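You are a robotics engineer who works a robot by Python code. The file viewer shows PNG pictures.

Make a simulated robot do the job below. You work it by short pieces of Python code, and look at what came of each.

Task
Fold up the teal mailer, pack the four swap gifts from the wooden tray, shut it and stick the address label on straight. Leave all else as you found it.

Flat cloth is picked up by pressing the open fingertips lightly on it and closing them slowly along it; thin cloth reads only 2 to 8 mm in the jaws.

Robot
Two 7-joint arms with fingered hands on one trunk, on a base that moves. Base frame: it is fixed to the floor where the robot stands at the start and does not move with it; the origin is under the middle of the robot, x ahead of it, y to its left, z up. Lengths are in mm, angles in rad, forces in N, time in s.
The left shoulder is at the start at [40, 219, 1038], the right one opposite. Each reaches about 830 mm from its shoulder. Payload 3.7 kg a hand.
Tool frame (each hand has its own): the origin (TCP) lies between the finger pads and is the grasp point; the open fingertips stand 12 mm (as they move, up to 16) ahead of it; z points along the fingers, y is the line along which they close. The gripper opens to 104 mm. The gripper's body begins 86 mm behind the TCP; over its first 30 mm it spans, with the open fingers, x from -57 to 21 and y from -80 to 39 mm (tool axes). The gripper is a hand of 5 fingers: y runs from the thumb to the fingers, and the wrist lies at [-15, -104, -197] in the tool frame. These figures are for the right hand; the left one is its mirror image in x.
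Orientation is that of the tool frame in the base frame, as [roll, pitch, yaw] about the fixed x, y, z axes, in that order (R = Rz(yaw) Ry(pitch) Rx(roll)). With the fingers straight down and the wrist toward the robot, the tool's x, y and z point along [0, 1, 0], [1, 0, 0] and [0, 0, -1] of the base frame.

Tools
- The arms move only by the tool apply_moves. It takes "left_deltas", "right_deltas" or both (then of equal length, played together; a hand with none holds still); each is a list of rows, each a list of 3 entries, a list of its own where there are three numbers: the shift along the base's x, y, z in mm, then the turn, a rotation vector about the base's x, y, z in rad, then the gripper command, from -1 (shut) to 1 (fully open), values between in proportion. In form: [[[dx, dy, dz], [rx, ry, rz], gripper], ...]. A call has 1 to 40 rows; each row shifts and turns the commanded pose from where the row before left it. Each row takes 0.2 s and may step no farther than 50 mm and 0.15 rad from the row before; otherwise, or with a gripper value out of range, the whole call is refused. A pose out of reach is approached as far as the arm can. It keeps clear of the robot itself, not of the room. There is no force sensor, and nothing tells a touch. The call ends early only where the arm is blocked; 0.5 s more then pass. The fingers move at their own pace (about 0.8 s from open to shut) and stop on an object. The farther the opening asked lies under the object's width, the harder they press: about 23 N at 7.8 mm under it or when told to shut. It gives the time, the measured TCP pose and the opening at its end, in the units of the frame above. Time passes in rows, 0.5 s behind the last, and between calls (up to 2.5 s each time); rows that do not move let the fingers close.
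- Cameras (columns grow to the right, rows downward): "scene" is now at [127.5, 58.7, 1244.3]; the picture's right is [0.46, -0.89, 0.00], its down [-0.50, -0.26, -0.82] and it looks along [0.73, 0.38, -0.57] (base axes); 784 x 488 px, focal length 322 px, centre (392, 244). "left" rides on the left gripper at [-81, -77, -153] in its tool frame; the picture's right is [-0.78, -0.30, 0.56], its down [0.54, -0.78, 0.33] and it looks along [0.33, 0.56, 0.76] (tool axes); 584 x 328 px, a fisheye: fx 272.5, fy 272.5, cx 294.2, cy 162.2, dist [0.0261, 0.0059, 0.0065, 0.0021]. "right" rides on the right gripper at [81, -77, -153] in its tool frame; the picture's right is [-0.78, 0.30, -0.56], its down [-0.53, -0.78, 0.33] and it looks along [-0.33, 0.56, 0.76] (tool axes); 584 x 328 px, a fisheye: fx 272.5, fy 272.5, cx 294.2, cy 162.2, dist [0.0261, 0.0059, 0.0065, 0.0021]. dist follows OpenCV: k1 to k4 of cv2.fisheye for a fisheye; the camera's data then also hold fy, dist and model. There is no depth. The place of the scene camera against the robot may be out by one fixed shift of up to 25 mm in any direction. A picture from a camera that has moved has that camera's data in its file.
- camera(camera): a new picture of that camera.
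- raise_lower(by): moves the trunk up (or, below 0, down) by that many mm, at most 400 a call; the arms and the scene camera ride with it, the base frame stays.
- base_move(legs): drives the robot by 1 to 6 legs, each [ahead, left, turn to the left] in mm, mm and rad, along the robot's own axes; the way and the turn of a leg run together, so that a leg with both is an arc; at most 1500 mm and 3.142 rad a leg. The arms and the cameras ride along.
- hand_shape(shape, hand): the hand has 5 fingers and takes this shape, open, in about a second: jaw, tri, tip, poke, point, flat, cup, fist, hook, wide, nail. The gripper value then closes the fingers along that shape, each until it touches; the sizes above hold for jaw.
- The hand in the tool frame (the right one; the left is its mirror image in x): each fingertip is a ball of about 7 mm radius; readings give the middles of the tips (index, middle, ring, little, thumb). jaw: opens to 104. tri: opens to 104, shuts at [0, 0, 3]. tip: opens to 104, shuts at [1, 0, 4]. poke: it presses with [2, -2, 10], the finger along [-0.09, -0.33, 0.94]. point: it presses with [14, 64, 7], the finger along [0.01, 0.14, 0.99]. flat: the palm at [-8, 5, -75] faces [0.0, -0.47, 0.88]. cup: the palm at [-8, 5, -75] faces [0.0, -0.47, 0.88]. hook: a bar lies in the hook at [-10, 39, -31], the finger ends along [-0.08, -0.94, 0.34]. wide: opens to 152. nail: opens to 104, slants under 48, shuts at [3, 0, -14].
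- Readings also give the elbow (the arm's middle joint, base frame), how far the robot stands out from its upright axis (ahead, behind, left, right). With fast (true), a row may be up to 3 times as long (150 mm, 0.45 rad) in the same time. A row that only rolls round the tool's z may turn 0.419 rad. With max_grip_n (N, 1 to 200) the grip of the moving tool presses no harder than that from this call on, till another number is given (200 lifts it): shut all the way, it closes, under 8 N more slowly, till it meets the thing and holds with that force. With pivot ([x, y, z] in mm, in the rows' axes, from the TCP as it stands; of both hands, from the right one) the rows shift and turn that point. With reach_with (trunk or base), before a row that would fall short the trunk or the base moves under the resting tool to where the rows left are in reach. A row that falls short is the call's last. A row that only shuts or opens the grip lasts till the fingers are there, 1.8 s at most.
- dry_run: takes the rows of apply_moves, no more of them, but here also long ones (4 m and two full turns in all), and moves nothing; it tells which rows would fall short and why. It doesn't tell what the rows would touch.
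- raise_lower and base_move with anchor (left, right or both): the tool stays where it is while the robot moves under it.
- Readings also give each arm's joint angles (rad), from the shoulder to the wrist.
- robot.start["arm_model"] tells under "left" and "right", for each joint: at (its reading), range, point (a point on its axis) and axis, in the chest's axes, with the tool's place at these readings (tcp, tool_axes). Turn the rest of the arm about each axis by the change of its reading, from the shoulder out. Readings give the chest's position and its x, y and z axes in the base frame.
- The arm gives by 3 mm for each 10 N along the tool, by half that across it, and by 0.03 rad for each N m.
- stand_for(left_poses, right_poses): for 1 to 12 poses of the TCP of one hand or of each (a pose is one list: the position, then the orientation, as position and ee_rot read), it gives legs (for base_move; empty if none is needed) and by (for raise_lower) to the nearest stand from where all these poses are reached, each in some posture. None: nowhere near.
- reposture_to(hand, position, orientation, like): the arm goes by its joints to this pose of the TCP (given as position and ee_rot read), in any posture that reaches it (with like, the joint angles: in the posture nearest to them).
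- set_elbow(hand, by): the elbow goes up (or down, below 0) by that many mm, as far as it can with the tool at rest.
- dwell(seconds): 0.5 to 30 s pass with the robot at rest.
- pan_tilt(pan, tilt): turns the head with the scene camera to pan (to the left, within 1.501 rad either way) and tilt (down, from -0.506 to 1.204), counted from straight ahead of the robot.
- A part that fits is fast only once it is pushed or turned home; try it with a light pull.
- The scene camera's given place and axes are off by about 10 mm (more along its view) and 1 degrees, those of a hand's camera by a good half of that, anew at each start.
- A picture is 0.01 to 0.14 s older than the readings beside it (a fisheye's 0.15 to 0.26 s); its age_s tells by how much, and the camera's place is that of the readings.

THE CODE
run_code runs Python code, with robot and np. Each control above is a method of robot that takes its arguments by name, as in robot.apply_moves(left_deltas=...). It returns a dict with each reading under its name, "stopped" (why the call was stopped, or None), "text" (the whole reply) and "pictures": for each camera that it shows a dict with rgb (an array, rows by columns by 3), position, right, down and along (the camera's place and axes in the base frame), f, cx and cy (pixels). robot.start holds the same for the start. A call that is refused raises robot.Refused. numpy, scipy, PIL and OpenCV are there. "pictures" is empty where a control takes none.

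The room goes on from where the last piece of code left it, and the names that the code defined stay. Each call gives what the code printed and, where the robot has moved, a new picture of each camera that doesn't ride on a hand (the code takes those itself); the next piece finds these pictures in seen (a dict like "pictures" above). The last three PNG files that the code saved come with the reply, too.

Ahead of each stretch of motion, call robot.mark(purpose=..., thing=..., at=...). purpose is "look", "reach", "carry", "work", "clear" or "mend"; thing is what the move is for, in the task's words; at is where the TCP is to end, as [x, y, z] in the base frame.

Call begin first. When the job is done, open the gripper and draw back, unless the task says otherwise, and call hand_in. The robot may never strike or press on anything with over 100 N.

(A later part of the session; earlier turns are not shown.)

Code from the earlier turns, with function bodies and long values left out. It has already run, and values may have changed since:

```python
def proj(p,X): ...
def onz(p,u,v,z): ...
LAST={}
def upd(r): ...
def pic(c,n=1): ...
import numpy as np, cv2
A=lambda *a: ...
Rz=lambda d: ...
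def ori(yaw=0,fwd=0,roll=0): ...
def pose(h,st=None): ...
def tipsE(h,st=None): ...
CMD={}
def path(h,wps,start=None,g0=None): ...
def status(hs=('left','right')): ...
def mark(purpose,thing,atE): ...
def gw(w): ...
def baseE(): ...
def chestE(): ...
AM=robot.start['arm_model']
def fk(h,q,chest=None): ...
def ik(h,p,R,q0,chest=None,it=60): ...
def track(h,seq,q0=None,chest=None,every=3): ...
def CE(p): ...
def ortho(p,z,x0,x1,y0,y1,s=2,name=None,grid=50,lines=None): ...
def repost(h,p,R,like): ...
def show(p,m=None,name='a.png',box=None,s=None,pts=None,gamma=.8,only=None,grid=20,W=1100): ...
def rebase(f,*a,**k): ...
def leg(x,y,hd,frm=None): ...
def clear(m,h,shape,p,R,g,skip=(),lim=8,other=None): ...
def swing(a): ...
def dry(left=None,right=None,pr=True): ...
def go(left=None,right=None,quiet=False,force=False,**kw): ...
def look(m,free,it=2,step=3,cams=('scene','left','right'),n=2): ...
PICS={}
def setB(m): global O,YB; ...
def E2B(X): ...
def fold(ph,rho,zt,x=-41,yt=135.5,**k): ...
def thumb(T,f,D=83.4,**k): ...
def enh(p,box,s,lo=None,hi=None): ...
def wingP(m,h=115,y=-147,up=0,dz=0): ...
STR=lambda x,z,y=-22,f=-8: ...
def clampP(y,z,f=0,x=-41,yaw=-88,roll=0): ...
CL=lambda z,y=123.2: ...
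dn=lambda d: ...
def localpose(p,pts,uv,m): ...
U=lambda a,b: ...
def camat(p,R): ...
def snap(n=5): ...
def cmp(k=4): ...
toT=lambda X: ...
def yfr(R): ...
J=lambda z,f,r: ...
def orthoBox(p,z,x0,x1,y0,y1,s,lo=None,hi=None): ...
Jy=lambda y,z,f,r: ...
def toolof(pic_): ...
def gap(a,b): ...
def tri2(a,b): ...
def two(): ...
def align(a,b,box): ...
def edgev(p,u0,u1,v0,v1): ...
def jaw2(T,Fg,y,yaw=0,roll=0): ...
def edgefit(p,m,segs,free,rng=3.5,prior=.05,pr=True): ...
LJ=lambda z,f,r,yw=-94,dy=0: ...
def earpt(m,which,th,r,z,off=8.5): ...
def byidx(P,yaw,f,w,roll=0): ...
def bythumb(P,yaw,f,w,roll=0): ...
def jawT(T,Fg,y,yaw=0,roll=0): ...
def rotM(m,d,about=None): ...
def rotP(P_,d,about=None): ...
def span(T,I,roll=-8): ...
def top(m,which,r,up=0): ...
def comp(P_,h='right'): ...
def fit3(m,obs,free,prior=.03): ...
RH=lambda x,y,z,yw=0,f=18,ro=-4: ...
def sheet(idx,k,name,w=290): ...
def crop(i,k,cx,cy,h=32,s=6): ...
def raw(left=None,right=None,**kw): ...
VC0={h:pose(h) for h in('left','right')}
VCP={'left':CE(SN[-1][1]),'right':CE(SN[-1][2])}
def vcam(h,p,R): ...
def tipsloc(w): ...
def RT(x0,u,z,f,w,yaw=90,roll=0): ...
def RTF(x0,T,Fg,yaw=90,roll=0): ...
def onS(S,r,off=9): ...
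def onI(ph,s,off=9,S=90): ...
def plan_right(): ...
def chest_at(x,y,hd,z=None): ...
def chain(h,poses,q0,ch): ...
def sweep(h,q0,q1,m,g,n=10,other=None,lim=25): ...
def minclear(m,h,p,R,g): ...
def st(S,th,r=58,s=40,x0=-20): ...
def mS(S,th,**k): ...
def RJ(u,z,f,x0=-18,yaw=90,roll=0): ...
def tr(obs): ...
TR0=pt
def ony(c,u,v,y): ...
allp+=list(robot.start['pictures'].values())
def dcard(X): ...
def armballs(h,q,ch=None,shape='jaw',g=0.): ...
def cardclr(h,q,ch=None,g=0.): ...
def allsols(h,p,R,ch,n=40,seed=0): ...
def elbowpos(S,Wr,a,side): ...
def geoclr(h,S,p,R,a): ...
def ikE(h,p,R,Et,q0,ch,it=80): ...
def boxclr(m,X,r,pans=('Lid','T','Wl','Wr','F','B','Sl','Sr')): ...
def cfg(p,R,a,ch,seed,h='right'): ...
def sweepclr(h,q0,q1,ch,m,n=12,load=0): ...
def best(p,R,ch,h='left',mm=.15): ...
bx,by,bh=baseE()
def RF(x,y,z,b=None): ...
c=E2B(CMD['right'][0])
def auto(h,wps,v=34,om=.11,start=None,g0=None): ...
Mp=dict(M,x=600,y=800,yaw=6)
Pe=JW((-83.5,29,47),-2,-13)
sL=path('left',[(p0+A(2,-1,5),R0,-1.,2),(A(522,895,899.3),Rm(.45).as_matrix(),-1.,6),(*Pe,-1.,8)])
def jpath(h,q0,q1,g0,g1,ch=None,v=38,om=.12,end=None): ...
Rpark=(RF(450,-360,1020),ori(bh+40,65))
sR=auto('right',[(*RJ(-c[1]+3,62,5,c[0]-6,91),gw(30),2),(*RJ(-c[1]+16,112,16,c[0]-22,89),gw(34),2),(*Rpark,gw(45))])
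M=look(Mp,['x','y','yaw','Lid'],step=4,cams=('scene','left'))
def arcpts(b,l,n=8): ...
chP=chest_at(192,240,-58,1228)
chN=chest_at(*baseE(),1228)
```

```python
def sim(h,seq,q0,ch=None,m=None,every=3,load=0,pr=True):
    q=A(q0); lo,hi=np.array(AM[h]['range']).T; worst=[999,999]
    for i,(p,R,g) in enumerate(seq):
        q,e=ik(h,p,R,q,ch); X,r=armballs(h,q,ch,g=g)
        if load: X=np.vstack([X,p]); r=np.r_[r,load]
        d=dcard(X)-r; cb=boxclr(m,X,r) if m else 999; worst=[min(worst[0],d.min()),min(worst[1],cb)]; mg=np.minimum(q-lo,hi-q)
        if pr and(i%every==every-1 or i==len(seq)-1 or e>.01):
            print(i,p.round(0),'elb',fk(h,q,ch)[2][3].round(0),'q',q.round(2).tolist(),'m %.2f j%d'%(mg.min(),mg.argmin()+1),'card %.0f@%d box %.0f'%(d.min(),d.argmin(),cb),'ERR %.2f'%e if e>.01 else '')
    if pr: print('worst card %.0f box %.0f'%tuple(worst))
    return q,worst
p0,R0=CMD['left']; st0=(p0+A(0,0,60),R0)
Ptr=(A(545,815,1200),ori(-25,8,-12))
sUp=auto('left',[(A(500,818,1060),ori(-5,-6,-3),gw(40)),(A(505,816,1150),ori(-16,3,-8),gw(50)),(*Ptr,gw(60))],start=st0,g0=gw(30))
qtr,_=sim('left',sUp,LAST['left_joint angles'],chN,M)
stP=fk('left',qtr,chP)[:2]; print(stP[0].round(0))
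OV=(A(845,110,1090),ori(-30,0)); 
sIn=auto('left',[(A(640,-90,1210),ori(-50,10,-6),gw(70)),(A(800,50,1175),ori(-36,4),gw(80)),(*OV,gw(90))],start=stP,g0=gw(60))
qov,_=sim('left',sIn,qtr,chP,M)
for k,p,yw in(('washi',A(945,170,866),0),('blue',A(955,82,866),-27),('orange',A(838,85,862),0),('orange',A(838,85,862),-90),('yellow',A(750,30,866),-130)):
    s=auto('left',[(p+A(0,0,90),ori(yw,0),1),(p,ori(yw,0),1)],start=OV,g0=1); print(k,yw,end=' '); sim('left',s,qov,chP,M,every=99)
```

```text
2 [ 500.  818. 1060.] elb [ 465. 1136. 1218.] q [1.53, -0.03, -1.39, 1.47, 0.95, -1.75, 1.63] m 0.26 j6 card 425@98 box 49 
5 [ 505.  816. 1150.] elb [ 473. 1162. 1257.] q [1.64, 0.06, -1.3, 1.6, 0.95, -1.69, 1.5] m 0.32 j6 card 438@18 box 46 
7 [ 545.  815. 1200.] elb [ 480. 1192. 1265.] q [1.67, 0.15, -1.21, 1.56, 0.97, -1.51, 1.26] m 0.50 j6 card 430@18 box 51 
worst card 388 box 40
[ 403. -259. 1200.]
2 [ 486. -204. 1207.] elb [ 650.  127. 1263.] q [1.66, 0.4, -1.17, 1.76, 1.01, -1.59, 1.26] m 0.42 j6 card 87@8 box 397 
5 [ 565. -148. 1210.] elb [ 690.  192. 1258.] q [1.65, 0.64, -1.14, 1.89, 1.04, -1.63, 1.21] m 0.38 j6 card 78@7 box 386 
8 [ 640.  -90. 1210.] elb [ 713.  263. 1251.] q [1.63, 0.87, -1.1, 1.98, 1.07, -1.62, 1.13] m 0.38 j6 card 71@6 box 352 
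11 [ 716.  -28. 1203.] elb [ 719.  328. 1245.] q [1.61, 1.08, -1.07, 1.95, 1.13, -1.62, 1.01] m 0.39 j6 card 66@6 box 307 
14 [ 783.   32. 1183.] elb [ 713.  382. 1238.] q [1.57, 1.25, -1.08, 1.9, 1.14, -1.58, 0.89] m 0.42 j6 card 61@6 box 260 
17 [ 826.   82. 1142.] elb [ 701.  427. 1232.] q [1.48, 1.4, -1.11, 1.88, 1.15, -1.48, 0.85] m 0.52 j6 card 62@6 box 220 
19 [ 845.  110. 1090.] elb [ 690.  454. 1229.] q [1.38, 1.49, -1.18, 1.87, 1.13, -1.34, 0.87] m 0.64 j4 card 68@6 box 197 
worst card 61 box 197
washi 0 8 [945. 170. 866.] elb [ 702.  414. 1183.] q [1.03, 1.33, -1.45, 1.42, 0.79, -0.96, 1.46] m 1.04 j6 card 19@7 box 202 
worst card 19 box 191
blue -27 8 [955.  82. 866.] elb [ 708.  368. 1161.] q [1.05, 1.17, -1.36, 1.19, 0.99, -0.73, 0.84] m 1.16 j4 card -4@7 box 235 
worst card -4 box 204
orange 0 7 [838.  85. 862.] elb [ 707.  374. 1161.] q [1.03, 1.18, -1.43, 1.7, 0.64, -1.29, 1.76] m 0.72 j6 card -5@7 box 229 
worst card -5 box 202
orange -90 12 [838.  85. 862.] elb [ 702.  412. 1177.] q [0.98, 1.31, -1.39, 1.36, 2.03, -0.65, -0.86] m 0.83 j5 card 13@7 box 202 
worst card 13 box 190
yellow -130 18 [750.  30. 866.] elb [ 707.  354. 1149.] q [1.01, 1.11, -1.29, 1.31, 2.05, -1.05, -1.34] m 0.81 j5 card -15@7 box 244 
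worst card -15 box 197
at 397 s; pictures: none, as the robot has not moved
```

```python
for q1,q3 in((2.0,-1.6),(2.2,-1.8),(2.4,-2.0)):
    p,R=Ptr; S=fk('left',qtr,chN)[2][1]
    Et=fk('left',[q1,qtr[1],*qtr[2:]],chN)[2][3]
    q,e,ee=ikE('left',p,R,Et,A([q1,.15,q3,1.56,1.2,-1.2,1.3]),chN); print('\nstart',q.round(2).tolist(),fk('left',q,chP)[2][3].round(0))
    qov,w=sim('left',sIn,q,chP,M,every=99)
    for k,p,yw in(('washi',A(945,170,866),0),('blue',A(955,82,866),-27),('orange',A(838,85,862),0),('orange',A(838,85,862),-90),('yellow',A(750,30,866),-130)):
        s=auto('left',[(p+A(0,0,90),ori(yw,0),1),(p,ori(yw,0),1)],start=OV,g0=1); qq,w=sim('left',s,qov,chP,M,pr=False); print('  ',k,yw,qq.round(2).tolist(),fk('left',qq,chP)[2][3].round(0),np.round(w))
```

```text
start [2.03, 0.19, -1.68, 1.55, 1.31, -1.16, 1.43] [ 587.  104. 1367.]
19 [ 845.  110. 1090.] elb [ 689.  456. 1245.] q [2.12, 1.5, -1.96, 1.87, 1.16, -1.29, 0.9] m 0.61 j3 card 79@6 box 207 
worst card 76 box 207
   washi 0 [1.64, 1.28, -2.24, 1.42, 0.89, -0.83, 1.61] [ 711.  393. 1224.] [ 51. 200.]
   blue -27 [1.56, 1.13, -2.17, 1.19, 1.16, -0.53, 1.03] [ 718.  343. 1216.] [ 44. 219.]
   orange 0 [1.61, 1.12, -2.2, 1.7, 0.78, -1.12, 1.97] [ 718.  343. 1223.] [ 21. 217.]
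   orange -90 [1.53, 1.29, -2.11, 1.36, 2.35, -0.52, -1.03] [ 711.  394. 1215.] [ 42. 198.]
   yellow -130 [1.46, 1.1, -1.98, 1.31, 2.42, -0.87, -1.51] [ 718.  334. 1203.] [ 33. 206.]

start [2.24, 0.15, -1.95, 1.56, 1.5, -0.92, 1.47] [ 560.  123. 1420.]
19 [ 845.  110. 1090.] elb [ 687.  457. 1258.] q [2.53, 1.47, -2.41, 1.87, 1.19, -1.25, 0.92] m 0.16 j3 card 89@6 box 216 
worst card 76 box 216
   washi 0 [1.82, 1.23, -2.5, 1.42, 0.93, -0.77, 1.69] [ 714.  380. 1242.] [ 64. 207.]
   blue -27 [1.72, 1.06, -2.46, 1.19, 1.24, -0.42, 1.11] [ 719.  325. 1238.] [ 61. 233.]
   orange 0 [1.79, 1.04, -2.47, 1.7, 0.83, -1.03, 2.07] [ 718.  321. 1251.] [ 22. 230.]
   orange -90 [1.72, 1.24, -2.38, 1.36, 2.56, -0.47, -1.15] [ 713.  382. 1231.] [ 56. 205.]
   yellow -130 [1.62, 1.05, -2.24, 1.31, 2.61, -0.82, -1.61] [ 719.  319. 1225.] [ 37. 215.]

start [2.41, 0.07, -2.17, 1.57, 1.68, -0.72, 1.48] [ 525.  138. 1457.]
19 [ 845.  110. 1090.] elb [ 686.  458. 1265.] q [2.66, 1.45, -2.55, 1.87, 1.2, -1.22, 0.93] m 0.02 j3 card 94@6 box 220 
worst card 76 box 220
   washi 0 [1.84, 1.22, -2.55, 1.42, 0.94, -0.75, 1.7] [ 714.  377. 1246.] [ 67. 210.]
   blue -27 [1.75, 1.03, -2.55, 1.19, 1.26, -0.39, 1.14] [ 719.  319. 1244.] [ 65. 240.]
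   orange 0 [1.84, 1.01, -2.55, 1.7, 0.85, -1.0, 2.1] [ 718.  314. 1259.] [ 23. 236.]
   orange -90 [1.79, 1.21, -2.5, 1.36, 2.68, -0.45, -1.23] [ 715.  375. 1240.] [ 63. 208.]
   yellow -130 [1.71, 1.0, -2.41, 1.31, 2.75, -0.79, -1.7] [ 719.  308. 1240.] [ 37. 219.]
at 397 s; pictures: none, as the robot has not moved
```

```python
Et=fk('left',[2.17,qtr[1],*qtr[2:]],chN)[2][3]
qtr2,e,ee=ikE('left',*Ptr,Et,A([2.17,.15,-1.8,1.56,1.4,-1.,1.4]),chN); print(qtr2.round(2),fk('left',qtr2,chN)[2][3])
for stand in((192,240,-58),(194,265,-54),(194,290,-58),(194,235,-50),(194,310,-63)):
    ch=chest_at(*stand,1228); sP=fk('left',qtr2,ch)[:2]
    s=auto('left',[(A(640,-60,1210),ori(-50,10,-6),gw(70)),(A(800,55,1175),ori(-36,4),gw(80)),(*OV,gw(90))],start=sP,g0=gw(60))
    qov,w=sim('left',s,qtr2,ch,M,pr=False); o=[]
    for k,p,yw in(('washi',A(945,170,866),0),('blue',A(955,82,866),-27),('orange',A(838,85,862),0),('orange',A(838,85,862),-90),('yellow',A(750,30,866),-130)):
        s=auto('left',[(p+A(0,0,90),ori(yw,0),1),(p,ori(yw,0),1)],start=OV,g0=1); qq,w2=sim('left',s,qov,ch,M,pr=False); o.append((k[0],round(w2[0]),round(qq[2],2),round(qq[3],2)))
    print(stand,fk('left',qtr2,ch)[2][1].round(0),qov.round(2).tolist(),np.round(w),[(a,b,float(c),float(d)) for a,b,c,d in o])
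```

```text
[ 2.2  0.2 -1.9  1.6  1.5 -1.   1.5] [ 426.6 1209.9 1412.7]
(192, 240, -58) [ 401.  322. 1229.] [2.49, 1.47, -2.36, 1.87, 1.18, -1.25, 0.91] [ 76. 214.] [('w', 63, -2.48, 1.42), ('b', 59, -2.44, 1.19), ('o', 22, -2.45, 1.7), ('o', 55, -2.35, 1.36), ('y', 37, -2.21, 1.31)]
(194, 265, -54) [ 397.  361. 1229.] [2.35, 1.23, -2.34, 1.79, 1.26, -1.11, 1.01] [ 76. 242.] [('w', 63, -2.42, 1.33), ('b', 52, -2.36, 1.07), ('o', 20, -2.39, 1.58), ('o', 41, -2.11, 1.26), ('y', 28, -1.99, 1.17)]
(194, 290, -58) [ 403.  372. 1229.] [2.38, 1.28, -2.35, 1.79, 1.23, -1.15, 1.03] [ 76. 238.] [('w', 63, -2.44, 1.34), ('b', 53, -2.38, 1.08), ('o', 22, -2.41, 1.57), ('o', 46, -2.17, 1.28), ('y', 32, -2.02, 1.17)]
(194, 235, -50) [ 390.  345. 1229.] [2.33, 1.2, -2.32, 1.79, 1.28, -1.08, 0.98] [ 76. 245.] [('w', 60, -2.4, 1.32), ('b', 50, -2.34, 1.07), ('o', 18, -2.38, 1.6), ('o', 36, -2.07, 1.26), ('y', 25, -1.97, 1.18)]
(194, 310, -63) [ 410.  373. 1229.] [2.45, 1.38, -2.37, 1.81, 1.19, -1.23, 1.03] [ 76. 227.] [('w', 63, -2.47, 1.37), ('b', 55, -2.42, 1.11), ('o', 24, -2.43, 1.59), ('o', 52, -2.29, 1.31), ('y', 37, -2.12, 1.2)]
at 397 s; pictures: none, as the robot has not moved
```

```python
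p0,R0=CMD['left']
mark('clear','teal mailer',Ptr[0])
go(left=path('left',[(p0+A(0,0,6),R0,gw(30),2)]),quiet=True)
rebase(robot.raise_lower,by=60); print(chestE()[0],LAST['trunk travel left (down, up)'])
qn=A(LAST['left_joint angles']); print(sweepclr('left',qn,qtr2,None,M,n=20))
for t in(.1,.2,.3,.45,.6,.8):
    p,R=fk('left',qn+(qtr2-qn)*t)[:2]; print(t,E2B(p).round(0),clear(M,'left','jaw',p,R,gw(30),lim=30))
status(['left'])
```

```text
None [  63.8 1063.5  -18.2] 1229.3
[  67.1 1061.9 1229.3] [-467.0, 4.0]
([370, -6, 98], 'tilt 14', [[527.0, 810.0, 1001.0], [537.0, 804.0, 1037.0], [543.0, 801.0, 1073.0], [547.0, 800.0, 1108.0], [548.0, 803.0, 1143.0], [547.0, 807.0, 1178.0]])
0.1 [-67.  19. 138.] []
0.2 [-60.  13. 161.] []
0.3 [-55.   8. 185.] ['Lid-little 29', 'T-palm 21']
0.45 [-49.   4. 221.] ['T-palm 9']
0.6 [-46.   2. 256.] ['T-little -2']
0.8 [-44.   6. 303.] ['T-little 18']
left at [513.7 819.7 963.9] err [0. 0. 0.] rot err [0. 0. 0.] w 30.2 elbow [ 457. 1128. 1181.] q [1.41, -0.06, -1.52, 1.27, 0.99, -1.64, 1.7]
at 399 s; pictures: scene
```

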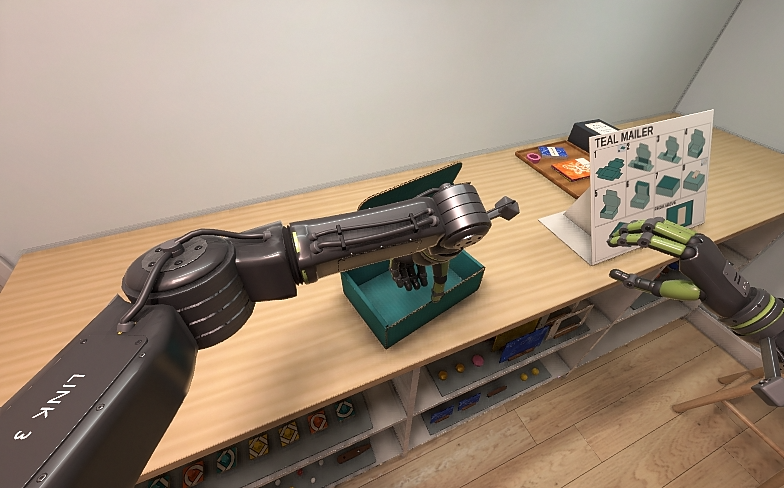

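```python
Ptr=(A(478,822,1200),ori(-25,6,-10))
qtr2,e,ee=ikE('left',*Ptr,fk('left',qtr2)[2][3]+A(-10,25,0),qtr2,None); print(qtr2.round(2),fk('left',qtr2)[2][3].round(0))
sc=sweepclr('left',qn,qtr2,None,M,n=20); print(sc); assert sc[0][1]>20
mark('reach','swap gifts on the wooden tray',Ptr[0]); repost('left',*Ptr,qtr2)
STAND=(193,275,-60); L1=leg(125,470,-46); L2=leg(*STAND,frm=(125,470,-46))
qL,qRn=LAST['left_joint angles'],LAST['right_joint angles']; w=[]
for b in arcpts(baseE(),L1,10)+arcpts((125,470,-46),L2,4):
    ch=chest_at(*b,1229); XL,rL=armballs('left',qL,ch); XR,rR=armballs('right',qRn,ch)
    w.append((round(b[0]),round((dcard(XL)-rL).min()),round(boxclr(M,XL,rL)),round((dcard(XR)-rR).min()),round((XR[:,0]+rR).max())))
print(w); assert min(min(a[1:4]) for a in w)>40
mark('reach','swap gifts on the wooden tray',fk('left',qL,chest_at(*STAND,1229))[0])
rebase(robot.base_move,legs=[L1,L2]); print(baseE(),LAST['stopped'] if 'stopped' in LAST else '')
upd(robot.pan_tilt(pan=0.85,tilt=0.62)); status()
pt=pic('scene',5); show(pt,None,'a.png',grid=40)
```

```text
[ 2.2  0.2 -1.8  1.7  1.4 -1.1  1.6] [ 424. 1210. 1420.]
([370, 25, 98], 'tilt 13', [[520.0, 809.0, 1008.0], [522.0, 804.0, 1049.0], [519.0, 802.0, 1087.0], [511.0, 804.0, 1122.0], [501.0, 809.0, 1154.0], [488.0, 817.0, 1183.0]])
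None
left at [ 476.9  821.8 1198.5] err [-1.1 -0.2 -1.5] rot err [0.3 0.1 0.1] w 30.2 elbow [ 429. 1212. 1405.] q [2.18, 0.16, -1.74, 1.72, 1.41, -1.19, 1.6]
[(83, 384, 99, 242, 404), (99, 314, 111, 225, 395), (112, 251, 148, 227, 382), (123, 202, 198, 240, 366), (131, 166, 192, 256, 347), (135, 161, 197, 275, 325), (137, 174, 205, 297, 299), (136, 190, 218, 321, 271), (132, 209, 244, 348, 239), (125, 231, 279, 381, 205), (146, 235, 290, 401, 192), (165, 222, 306, 429, 175), (181, 211, 335, 462, 156), (193, 202, 375, 499, 133)]
None [192.7 279.3 -59.9] 1228.8
[192.7 279.3 -59.9] None
left at [ 333.7 -177.7 1199.9] err [0.  0.6 0.5] rot err [-0.1 -0.  -0. ] w 30.2 elbow [ 559.  144. 1406.] q [2.18, 0.16, -1.73, 1.72, 1.41, -1.19, 1.6]
right at [  98.9 -289.2 1081. ] err [0.5 2.2 1.2] rot err [0. 0. 0.] w 44.9 elbow [-254.  -21. 1232.] q [0.92, 1.64, -1.5, 1.78, 0.82, 0.93, 0.56]
a.png box (0, 0, 784, 488) s 1.4
at 408 s; pictures: scene, a.png
```

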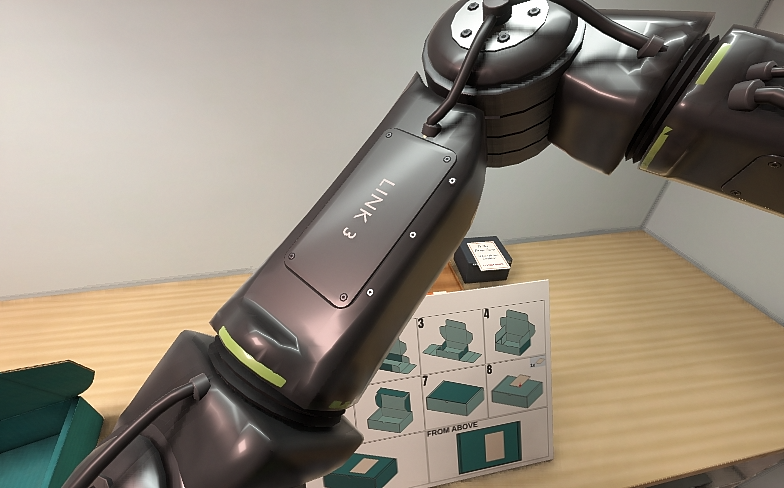

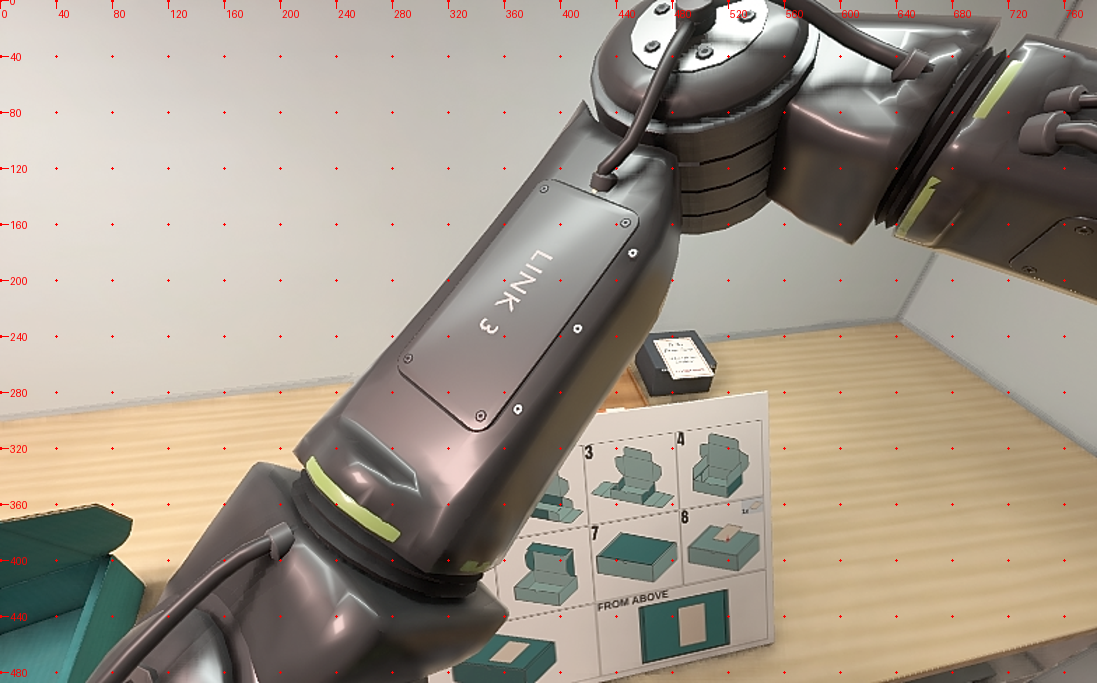

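```python
cA,cB=CE(pt),CE(TR0)
X,r=tr([(cA,548.3,279.8),(cB,459.3,160.2)]); print('top right',X.round(0),r)
X2,r=tr([(cA,553,458.5),(cB,489.5,240)]); print('bottom right',X2.round(0),r,onz(cA,553,458.5,851).round(0))
print('top edge pt',[ (onz(cA,428,294.5,X[2])).round(0)], 'TL from old',onz(cB,382,193,X[2]).round(0))
show(pt,None,'a.png',box=(410,300,560,488),gamma=1,grid=40); show(pt,None,'b.png',box=(420,220,530,300),gamma=1)
pL0=pic('left',3); show(pL0,None,'c.png',grid=40)
```

```text
top right [ 652.  -56. 1107.] [[-0.4, -0.8], [0.3, 0.3]]
bottom right [498. -51. 850.] [[-0.7, -1.0], [0.4, 0.1]] [496. -51. 851.]
top edge pt [array([ 653.,  137., 1107.])] TL from old [ 665.  354. 1107.]
a.png box (410, 300, 560, 488) s 4.7
b.png box (420, 220, 530, 300) s 10.0
c.png box (0, 0, 584, 328) s 1.9
at 408 s; pictures: a.png, b.png, c.png
```

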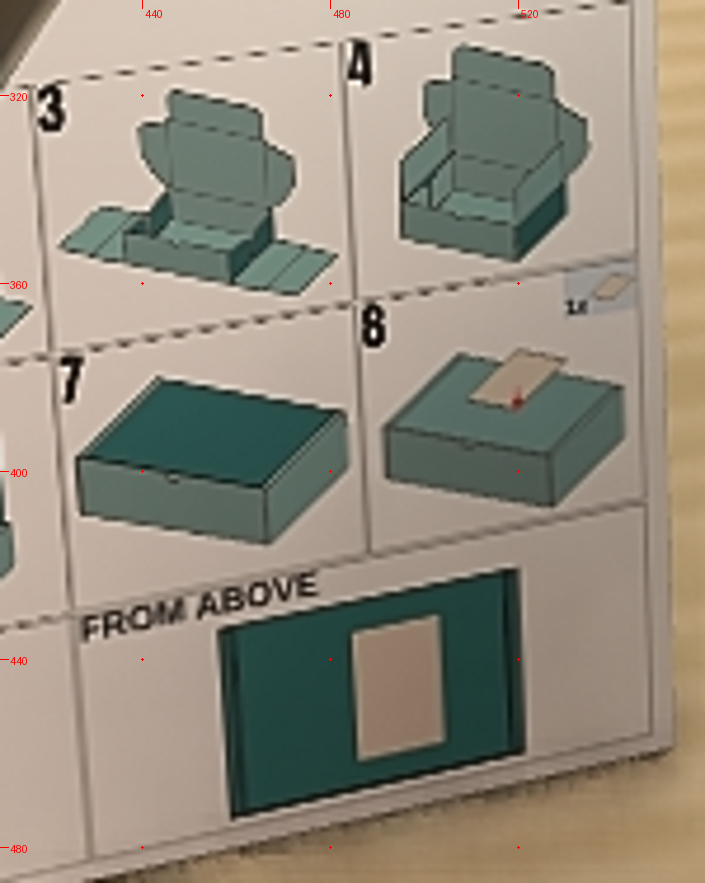

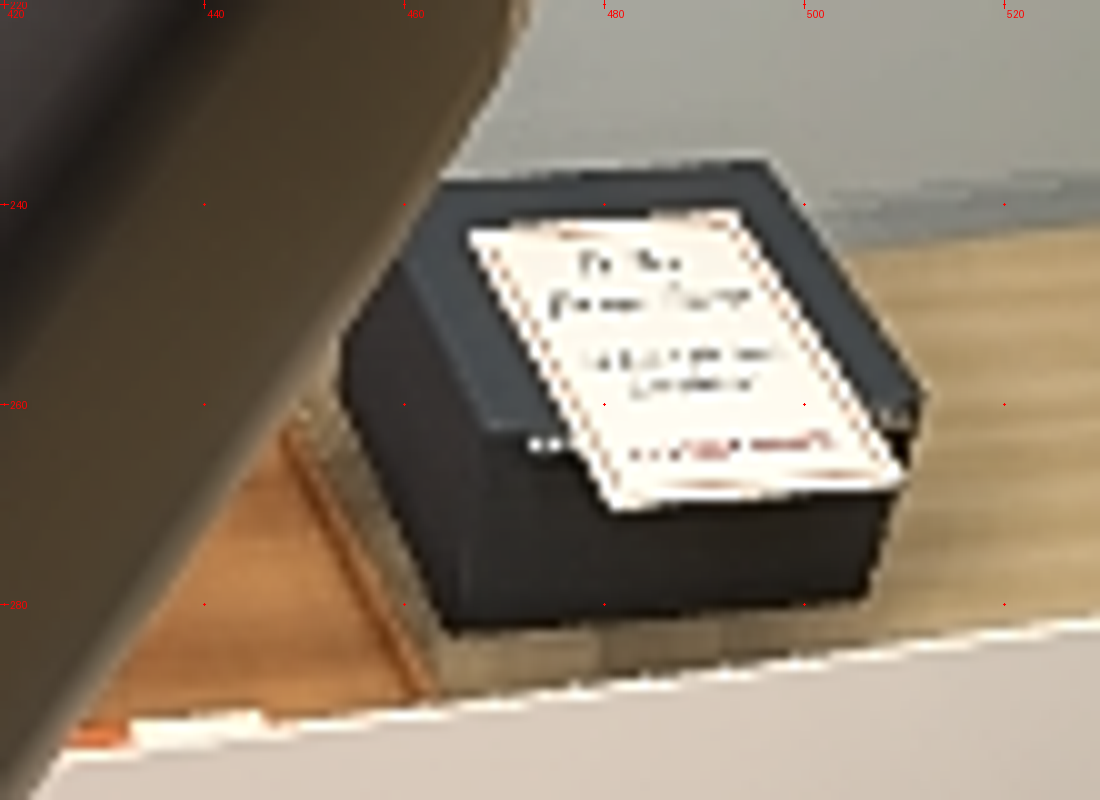

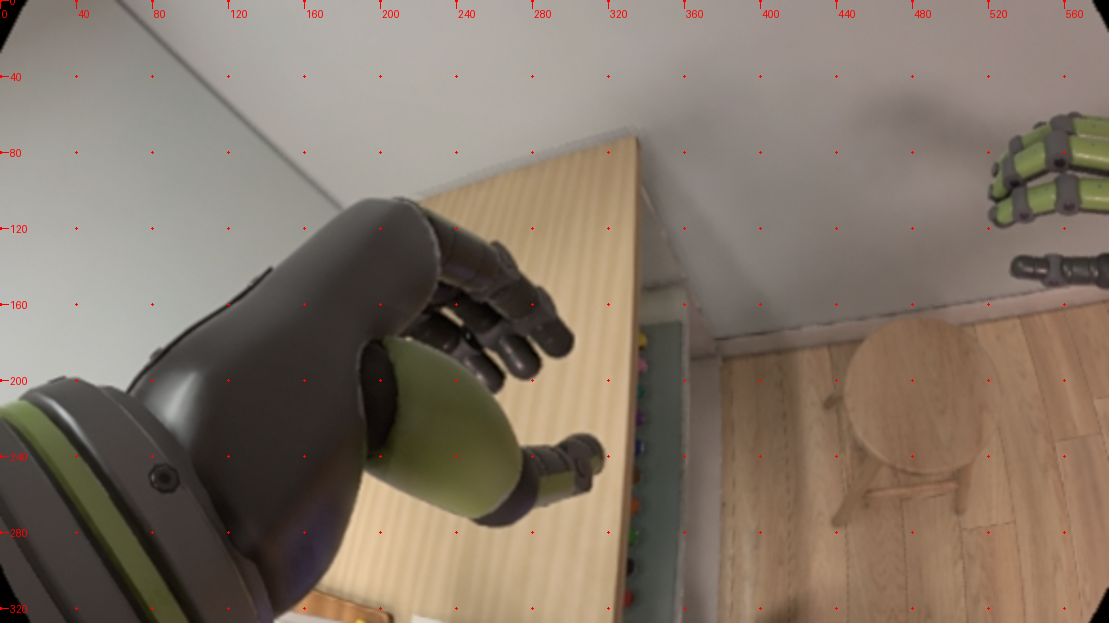

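```python
CARD=(A(497,-56,850),A(158,0,260),A(0,425,0))
VC0['left']=pose('left'); VCP['left']=CE(pL0)
hm=np.zeros((328,584),np.uint8); cv2.fillPoly(hm,[np.int32([(0,198),(70,195),(130,145),(185,103),(228,103),(270,125),(304,175),(322,225),(322,255),(270,282),(195,262),(170,328),(0,328)])],1)
def vis(p,R,X):
    uv=proj(vcam('left',p,R),X); return ['%d,%d%s'%(u,v,'' if 0<u<584 and 0<v<328 and not hm[int(v),int(u)] else ' X') for u,v in uv]
TG=A([(945,170,866),(955,82,866),(838,150,862),(838,15,862),(750,30,866),(900,-130,915)])
for P,yw,f in(((800,55,1175),-36,4),((830,150,1150),-30,-8),((850,190,1090),-30,-10),((850,210,1060),-15,-10),((860,200,1060),-45,-5),((870,220,1040),-60,-5),((880,230,1030),-10,-15)):
    print(P,yw,f,vis(A(P),ori(yw,f),TG))
```

```text
(800, 55, 1175) -36 4 ['305,269', '324,227', '355,291', '393,222', '434,252', '389,126']
(830, 150, 1150) -30 -8 ['321,194', '341,149', '377,216', '417,144', '461,176', '416,45']
(850, 190, 1090) -30 -10 ['324,169', '346,117', '391,192', '434,110', '486,144', '429,0']
(850, 210, 1060) -15 -10 ['338,144', '375,94', '403,186', '470,110', '516,163', '493,-7 X']
(860, 200, 1060) -45 -5 ['322,186', '333,128', '397,191', '419,97', '480,115', '386,-2 X']
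(870, 220, 1040) -60 -5 ['315,184', '313,126', '393,167', '389,75', '452,73', '336,-6 X']
(880, 230, 1030) -10 -15 ['355,130', '399,78', '425,184', '504,107', '547,171', '541,-20 X']
at 408 s; pictures: none, as the robot has not moved
```

```python
V1=(A(800,55,1175),ori(-36,4)); V2=(A(862,185,1070),ori(-22,-5))
s1=auto('left',[(A(620,-60,1210),ori(-50,8,-5),gw(60)),(*V1,gw(75))],v=42)
s2=auto('left',[(*V2,gw(80))],start=V1,g0=gw(75))
q,w=sim('left',s1+s2,LAST['left_joint angles'],None,M,every=4); assert w[0]>55
mark('reach','swap gifts on the wooden tray',V2[0]); go(left=s1)
print(chestE()[0],'card clr',round(cardclr('left',LAST['left_joint angles'])))
pV1=pic('left',6); show(pV1,None,'a.png',box=(270,60,520,328),gamma=1); ortho(pV1,860,680,1050,-200,260,2.2,'b.png')
```

```text
3 [ 483. -124. 1209.] elb [ 640.  230. 1398.] q [2.23, 0.55, -1.82, 1.91, 1.39, -1.24, 1.5] m 0.60 j4 card 170@57 box 377 
7 [ 620.  -60. 1210.] elb [ 685.  325. 1365.] q [2.29, 0.9, -1.91, 1.98, 1.34, -1.28, 1.32] m 0.53 j4 card 97@31 box 353 
11 [ 743.   14. 1192.] elb [ 700.  395. 1323.] q [2.32, 1.16, -1.99, 1.9, 1.31, -1.34, 1.08] m 0.58 j3 card 87@70 box 300 
15 [ 821.   98. 1140.] elb [ 697.  452. 1274.] q [2.31, 1.39, -2.06, 1.86, 1.23, -1.37, 0.95] m 0.51 j3 card 105@6 box 231 
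19 [ 862.  185. 1070.] elb [ 680.  500. 1227.] q [2.28, 1.61, -2.11, 1.81, 1.16, -1.37, 0.88] m 0.46 j3 card 95@6 box 164 
worst card 80 box 164
left at [ 801.1   54.6 1175.7] err [ 1.1 -0.4  0.7] rot err [-0.2 -0.  -0.1] w 73.7 elbow [ 706.  422. 1299.] q [2.31, 1.26, -2.0, 1.84, 1.26, -1.36, 0.97]
[ 193.5  277.6 1228.3] card clr 116
a.png box (270, 60, 520, 328) s 3.3
at 412 s; pictures: scene, a.png, b.png
```

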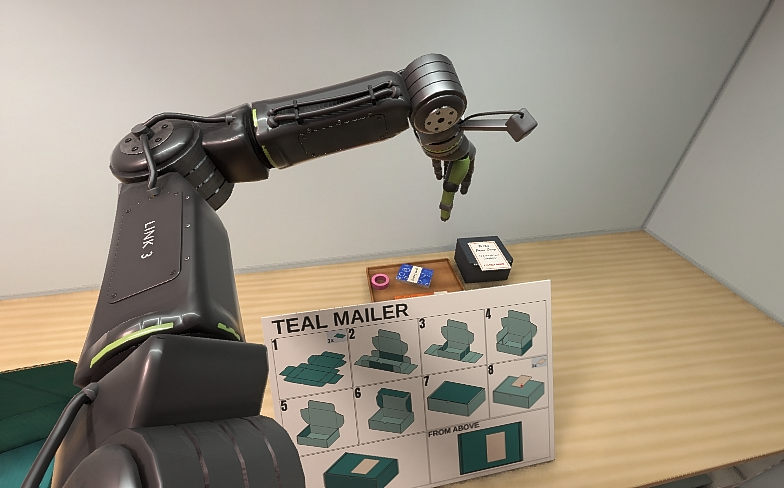

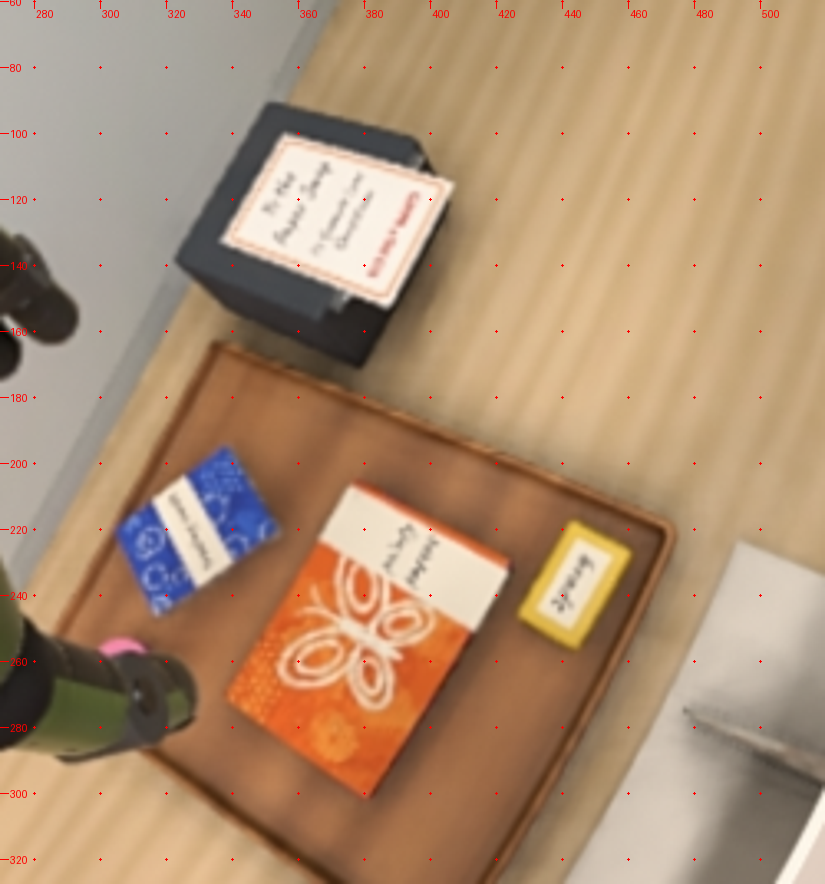

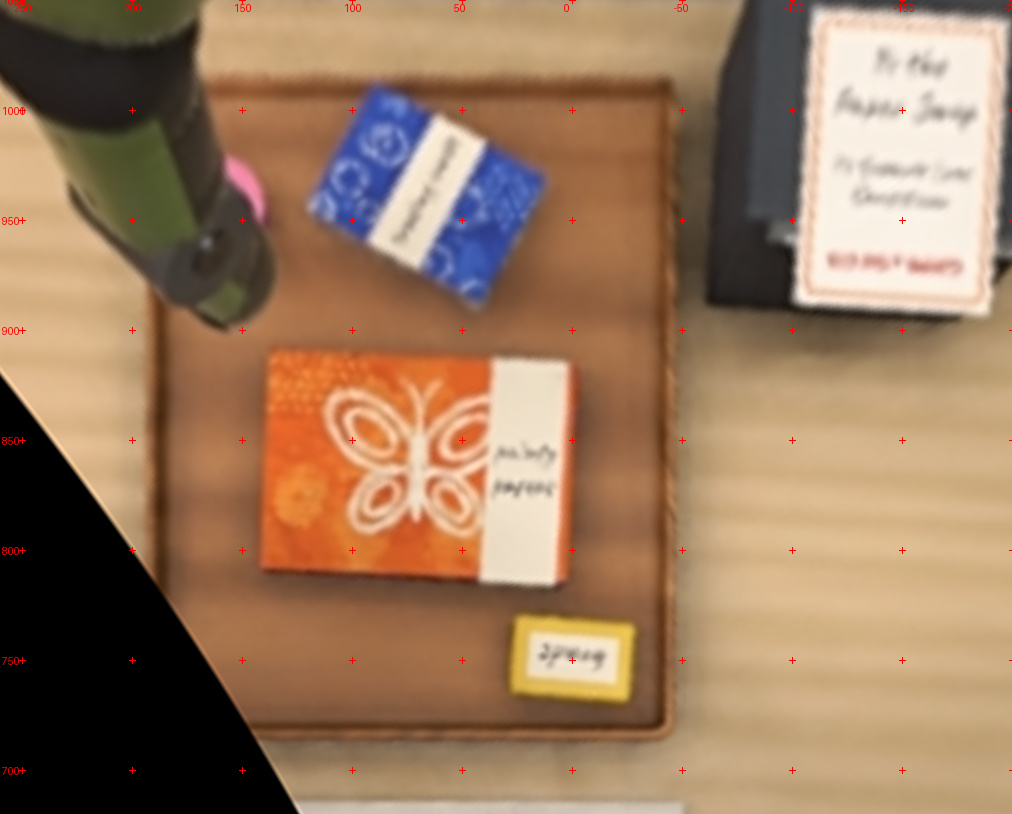

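```python
pS1=pic('scene',6)
go(left=s2); print('card clr',round(cardclr('left',LAST['left_joint angles'])))
pV2=pic('left',6); show(pV2,None,'a.png',box=(300,0,560,230),gamma=1); ortho(pV2,860,680,1050,-200,260,2.2,'b.png')
show(pS1,None,'c.png',box=(350,225,520,310),gamma=1)
```

```text
left at [ 863.7  185.1 1070.4] err [1.7 0.1 0.4] rot err [ 0.  -0.2 -0. ] w 77.9 elbow [ 683.  505. 1227.] q [2.2, 1.6, -2.03, 1.82, 1.16, -1.39, 0.89]
card clr 95
a.png box (300, 0, 560, 230) s 3.8
c.png box (350, 225, 520, 310) s 6.5
at 414 s; pictures: scene, a.png, b.png, c.png
```

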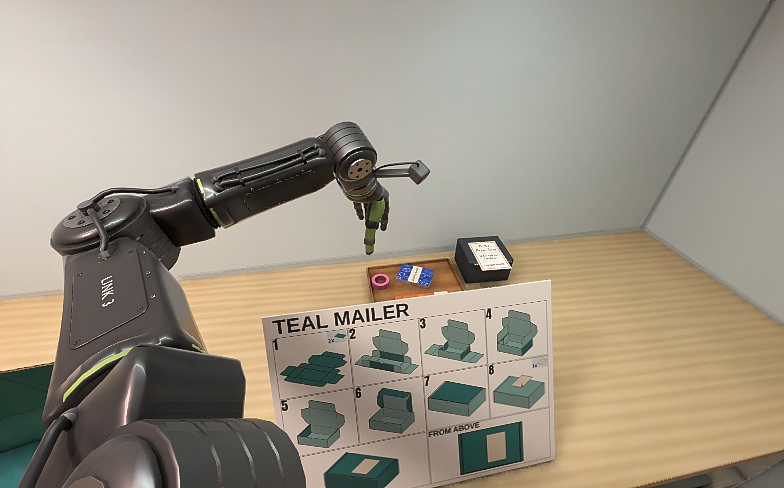

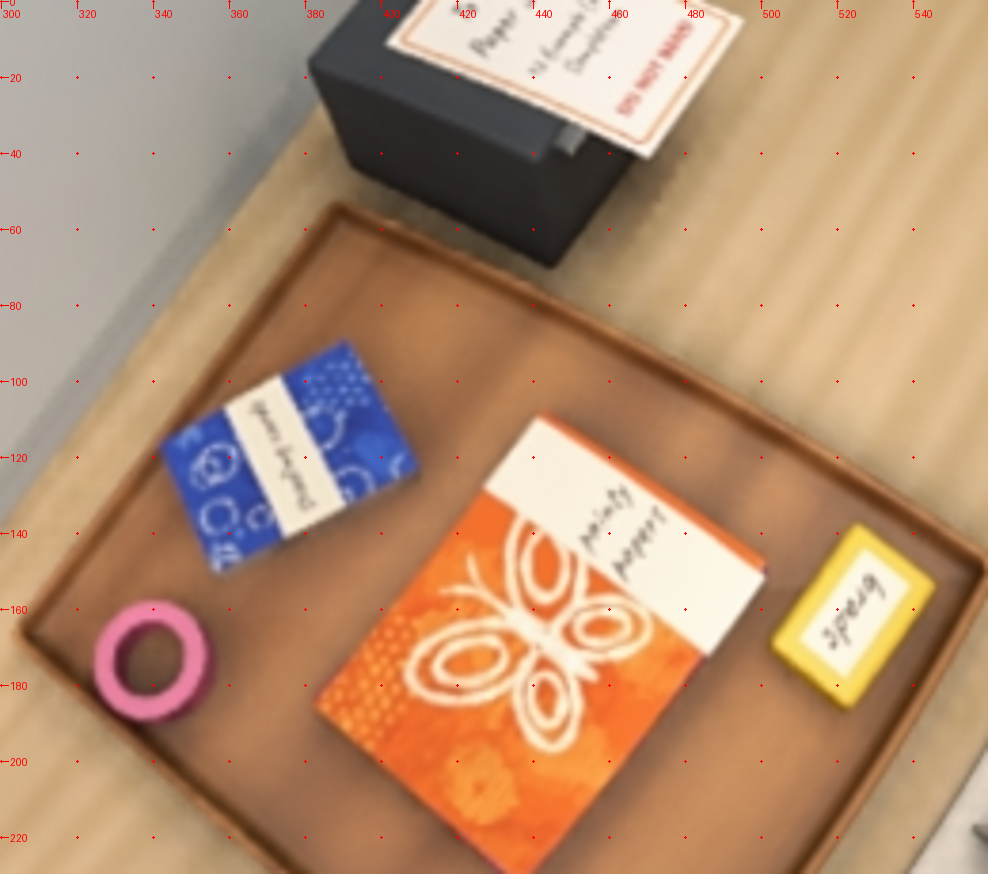

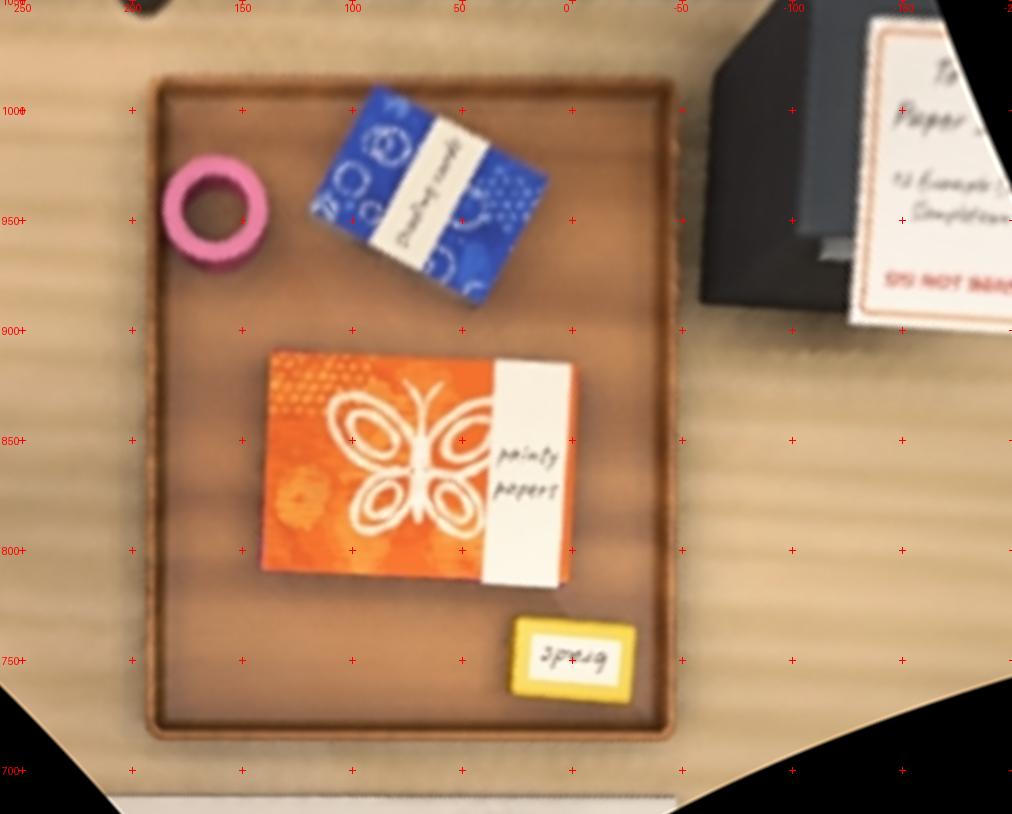

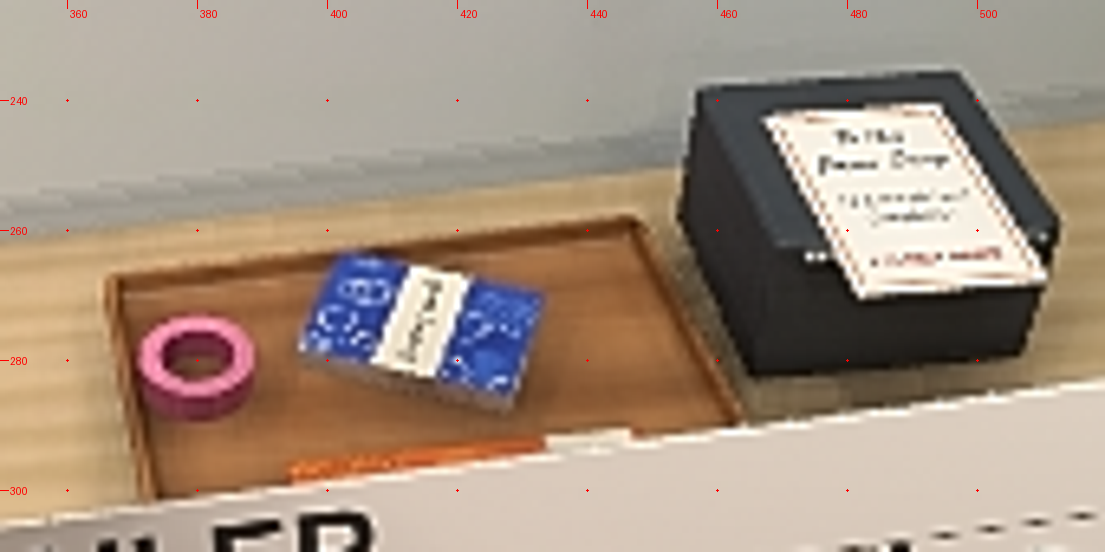

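```python
c1,c2,cS,cO=CE(pV1),CE(pV2),CE(pS1),CE(allp[0])
print(c1['position'].round(0),c2['position'].round(0),cS['position'].round(0))
a1=lambda x,y:(c1,270+x/3.3-.5,60+y/3.3-.5); a2=lambda x,y:(c2,300+x/3.8-.5,y/3.8-.5); aS=lambda x,y:(cS,350+x/6.5-.5,225+y/6.5-.5)
aO=lambda px,py:(cO,*proj(cO,A([(1070-py/2,300-px/2,860)]))[0])
F_={'blue back-left':[a1(114,528),a2(159,443),aS(338,248),aO(432,102)],'blue back-right':[a1(226,446),a2(346,340),aS(545,291),aO(582,182)],
'blue front-right':[a1(281,535),a2(420,469),aS(514,394),aO(512,306)],'blue front-left':[a1(158,615),a2(219,574),aS(298,345),aO(360,218)],
'orange back-left':[a1(227,698),a2(315,707),aS(290,463),aO(328,346)],'orange back-right':[a1(357,482),a2(545,413),aS(634,431),aO(609,352)],
'orange front-right':[a1(511,566),a2(767,564),aO(594,558)],'orange front-left':[a1(367,798),aO(321,545)],
'yellow BR':[a1(572,519),a2(857,523)],'yellow FR':[a1(633,552),a2(936,584)],'yellow FL':[a1(578,650),a2(847,709)],'yellow BL':[a1(518,616),a2(770,646)],
'washi':[a2(151,660),aS(197,354),aO(294,210)],'tray BR':[a1(216,343),a2(337,203),aS(634,215)],'tray FR':[a1(674,524),a2(990,564)],
'label FL':[a1(389,307),a2(649,158),aS(861,298)],'label FR':[a1(455,184),a2(745,20),aS(1047,280)],'label BL':[a1(221,240),a2(386,44),aS(762,115)],'label BR':[a1(286,134),aS(938,103)],
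'disp foot FL':[a1(360,368),a2(552,268),aS(753,377)],'disp top BL':[a1(175,260),a2(308,61),aS(696,88)],'disp top FL':[a1(321,319),a2(537,160),aS(779,249)]}
G={}
for k,o in F_.items():
    X,r=tr(o); G[k]=X; print(k,X.round(1),np.abs(r).max().round(1))
```

```text
[ 682.   43. 1319.] [ 773.  137. 1226.] [ 337.  256. 1444.]
blue back-left [1012.9   90.3  862.5] 1.4
blue back-right [971.6  12.3 861.1] 2.0
blue front-right [912.8  43.4 860.6] 1.7
blue front-left [956.8 120.5 860.1] 2.3
orange back-left [891.4 138.1 861.3] 1.7
orange back-right [885.1   0.6 862.3] 2.4
orange front-right [786.2   4.8 861.7] 1.5
orange front-left [794.1 141.7 860.9] 1.2
yellow BR [765.6 -28.3 861.7] 0.4
yellow FR [731.  -25.5 861.3] 0.0
yellow FL [735.4  27.6 857.9] 0.1
yellow BL [769.5  25.8 860.1] 0.2
washi [954.9 163.4 865.4] 2.2
tray BR [1007.7  -41.2  866.9] 0.9
tray FR [717.5 -46.2 855.8] 0.6
label FL [881.1 -80.7 922.8] 0.7
label FR [ 875.  -153.7  926. ] 1.0
label BL [994.7 -86.7 925.5] 1.1
label BR [ 988.  -161.6  926.9] 0.7
disp foot FL [916.4 -62.2 852.2] 0.7
disp top BL [1020.8  -67.6  923.7] 1.2
disp top FL [916.4 -63.3 920. ] 1.0
at 414 s; pictures: none, as the robot has not moved
```

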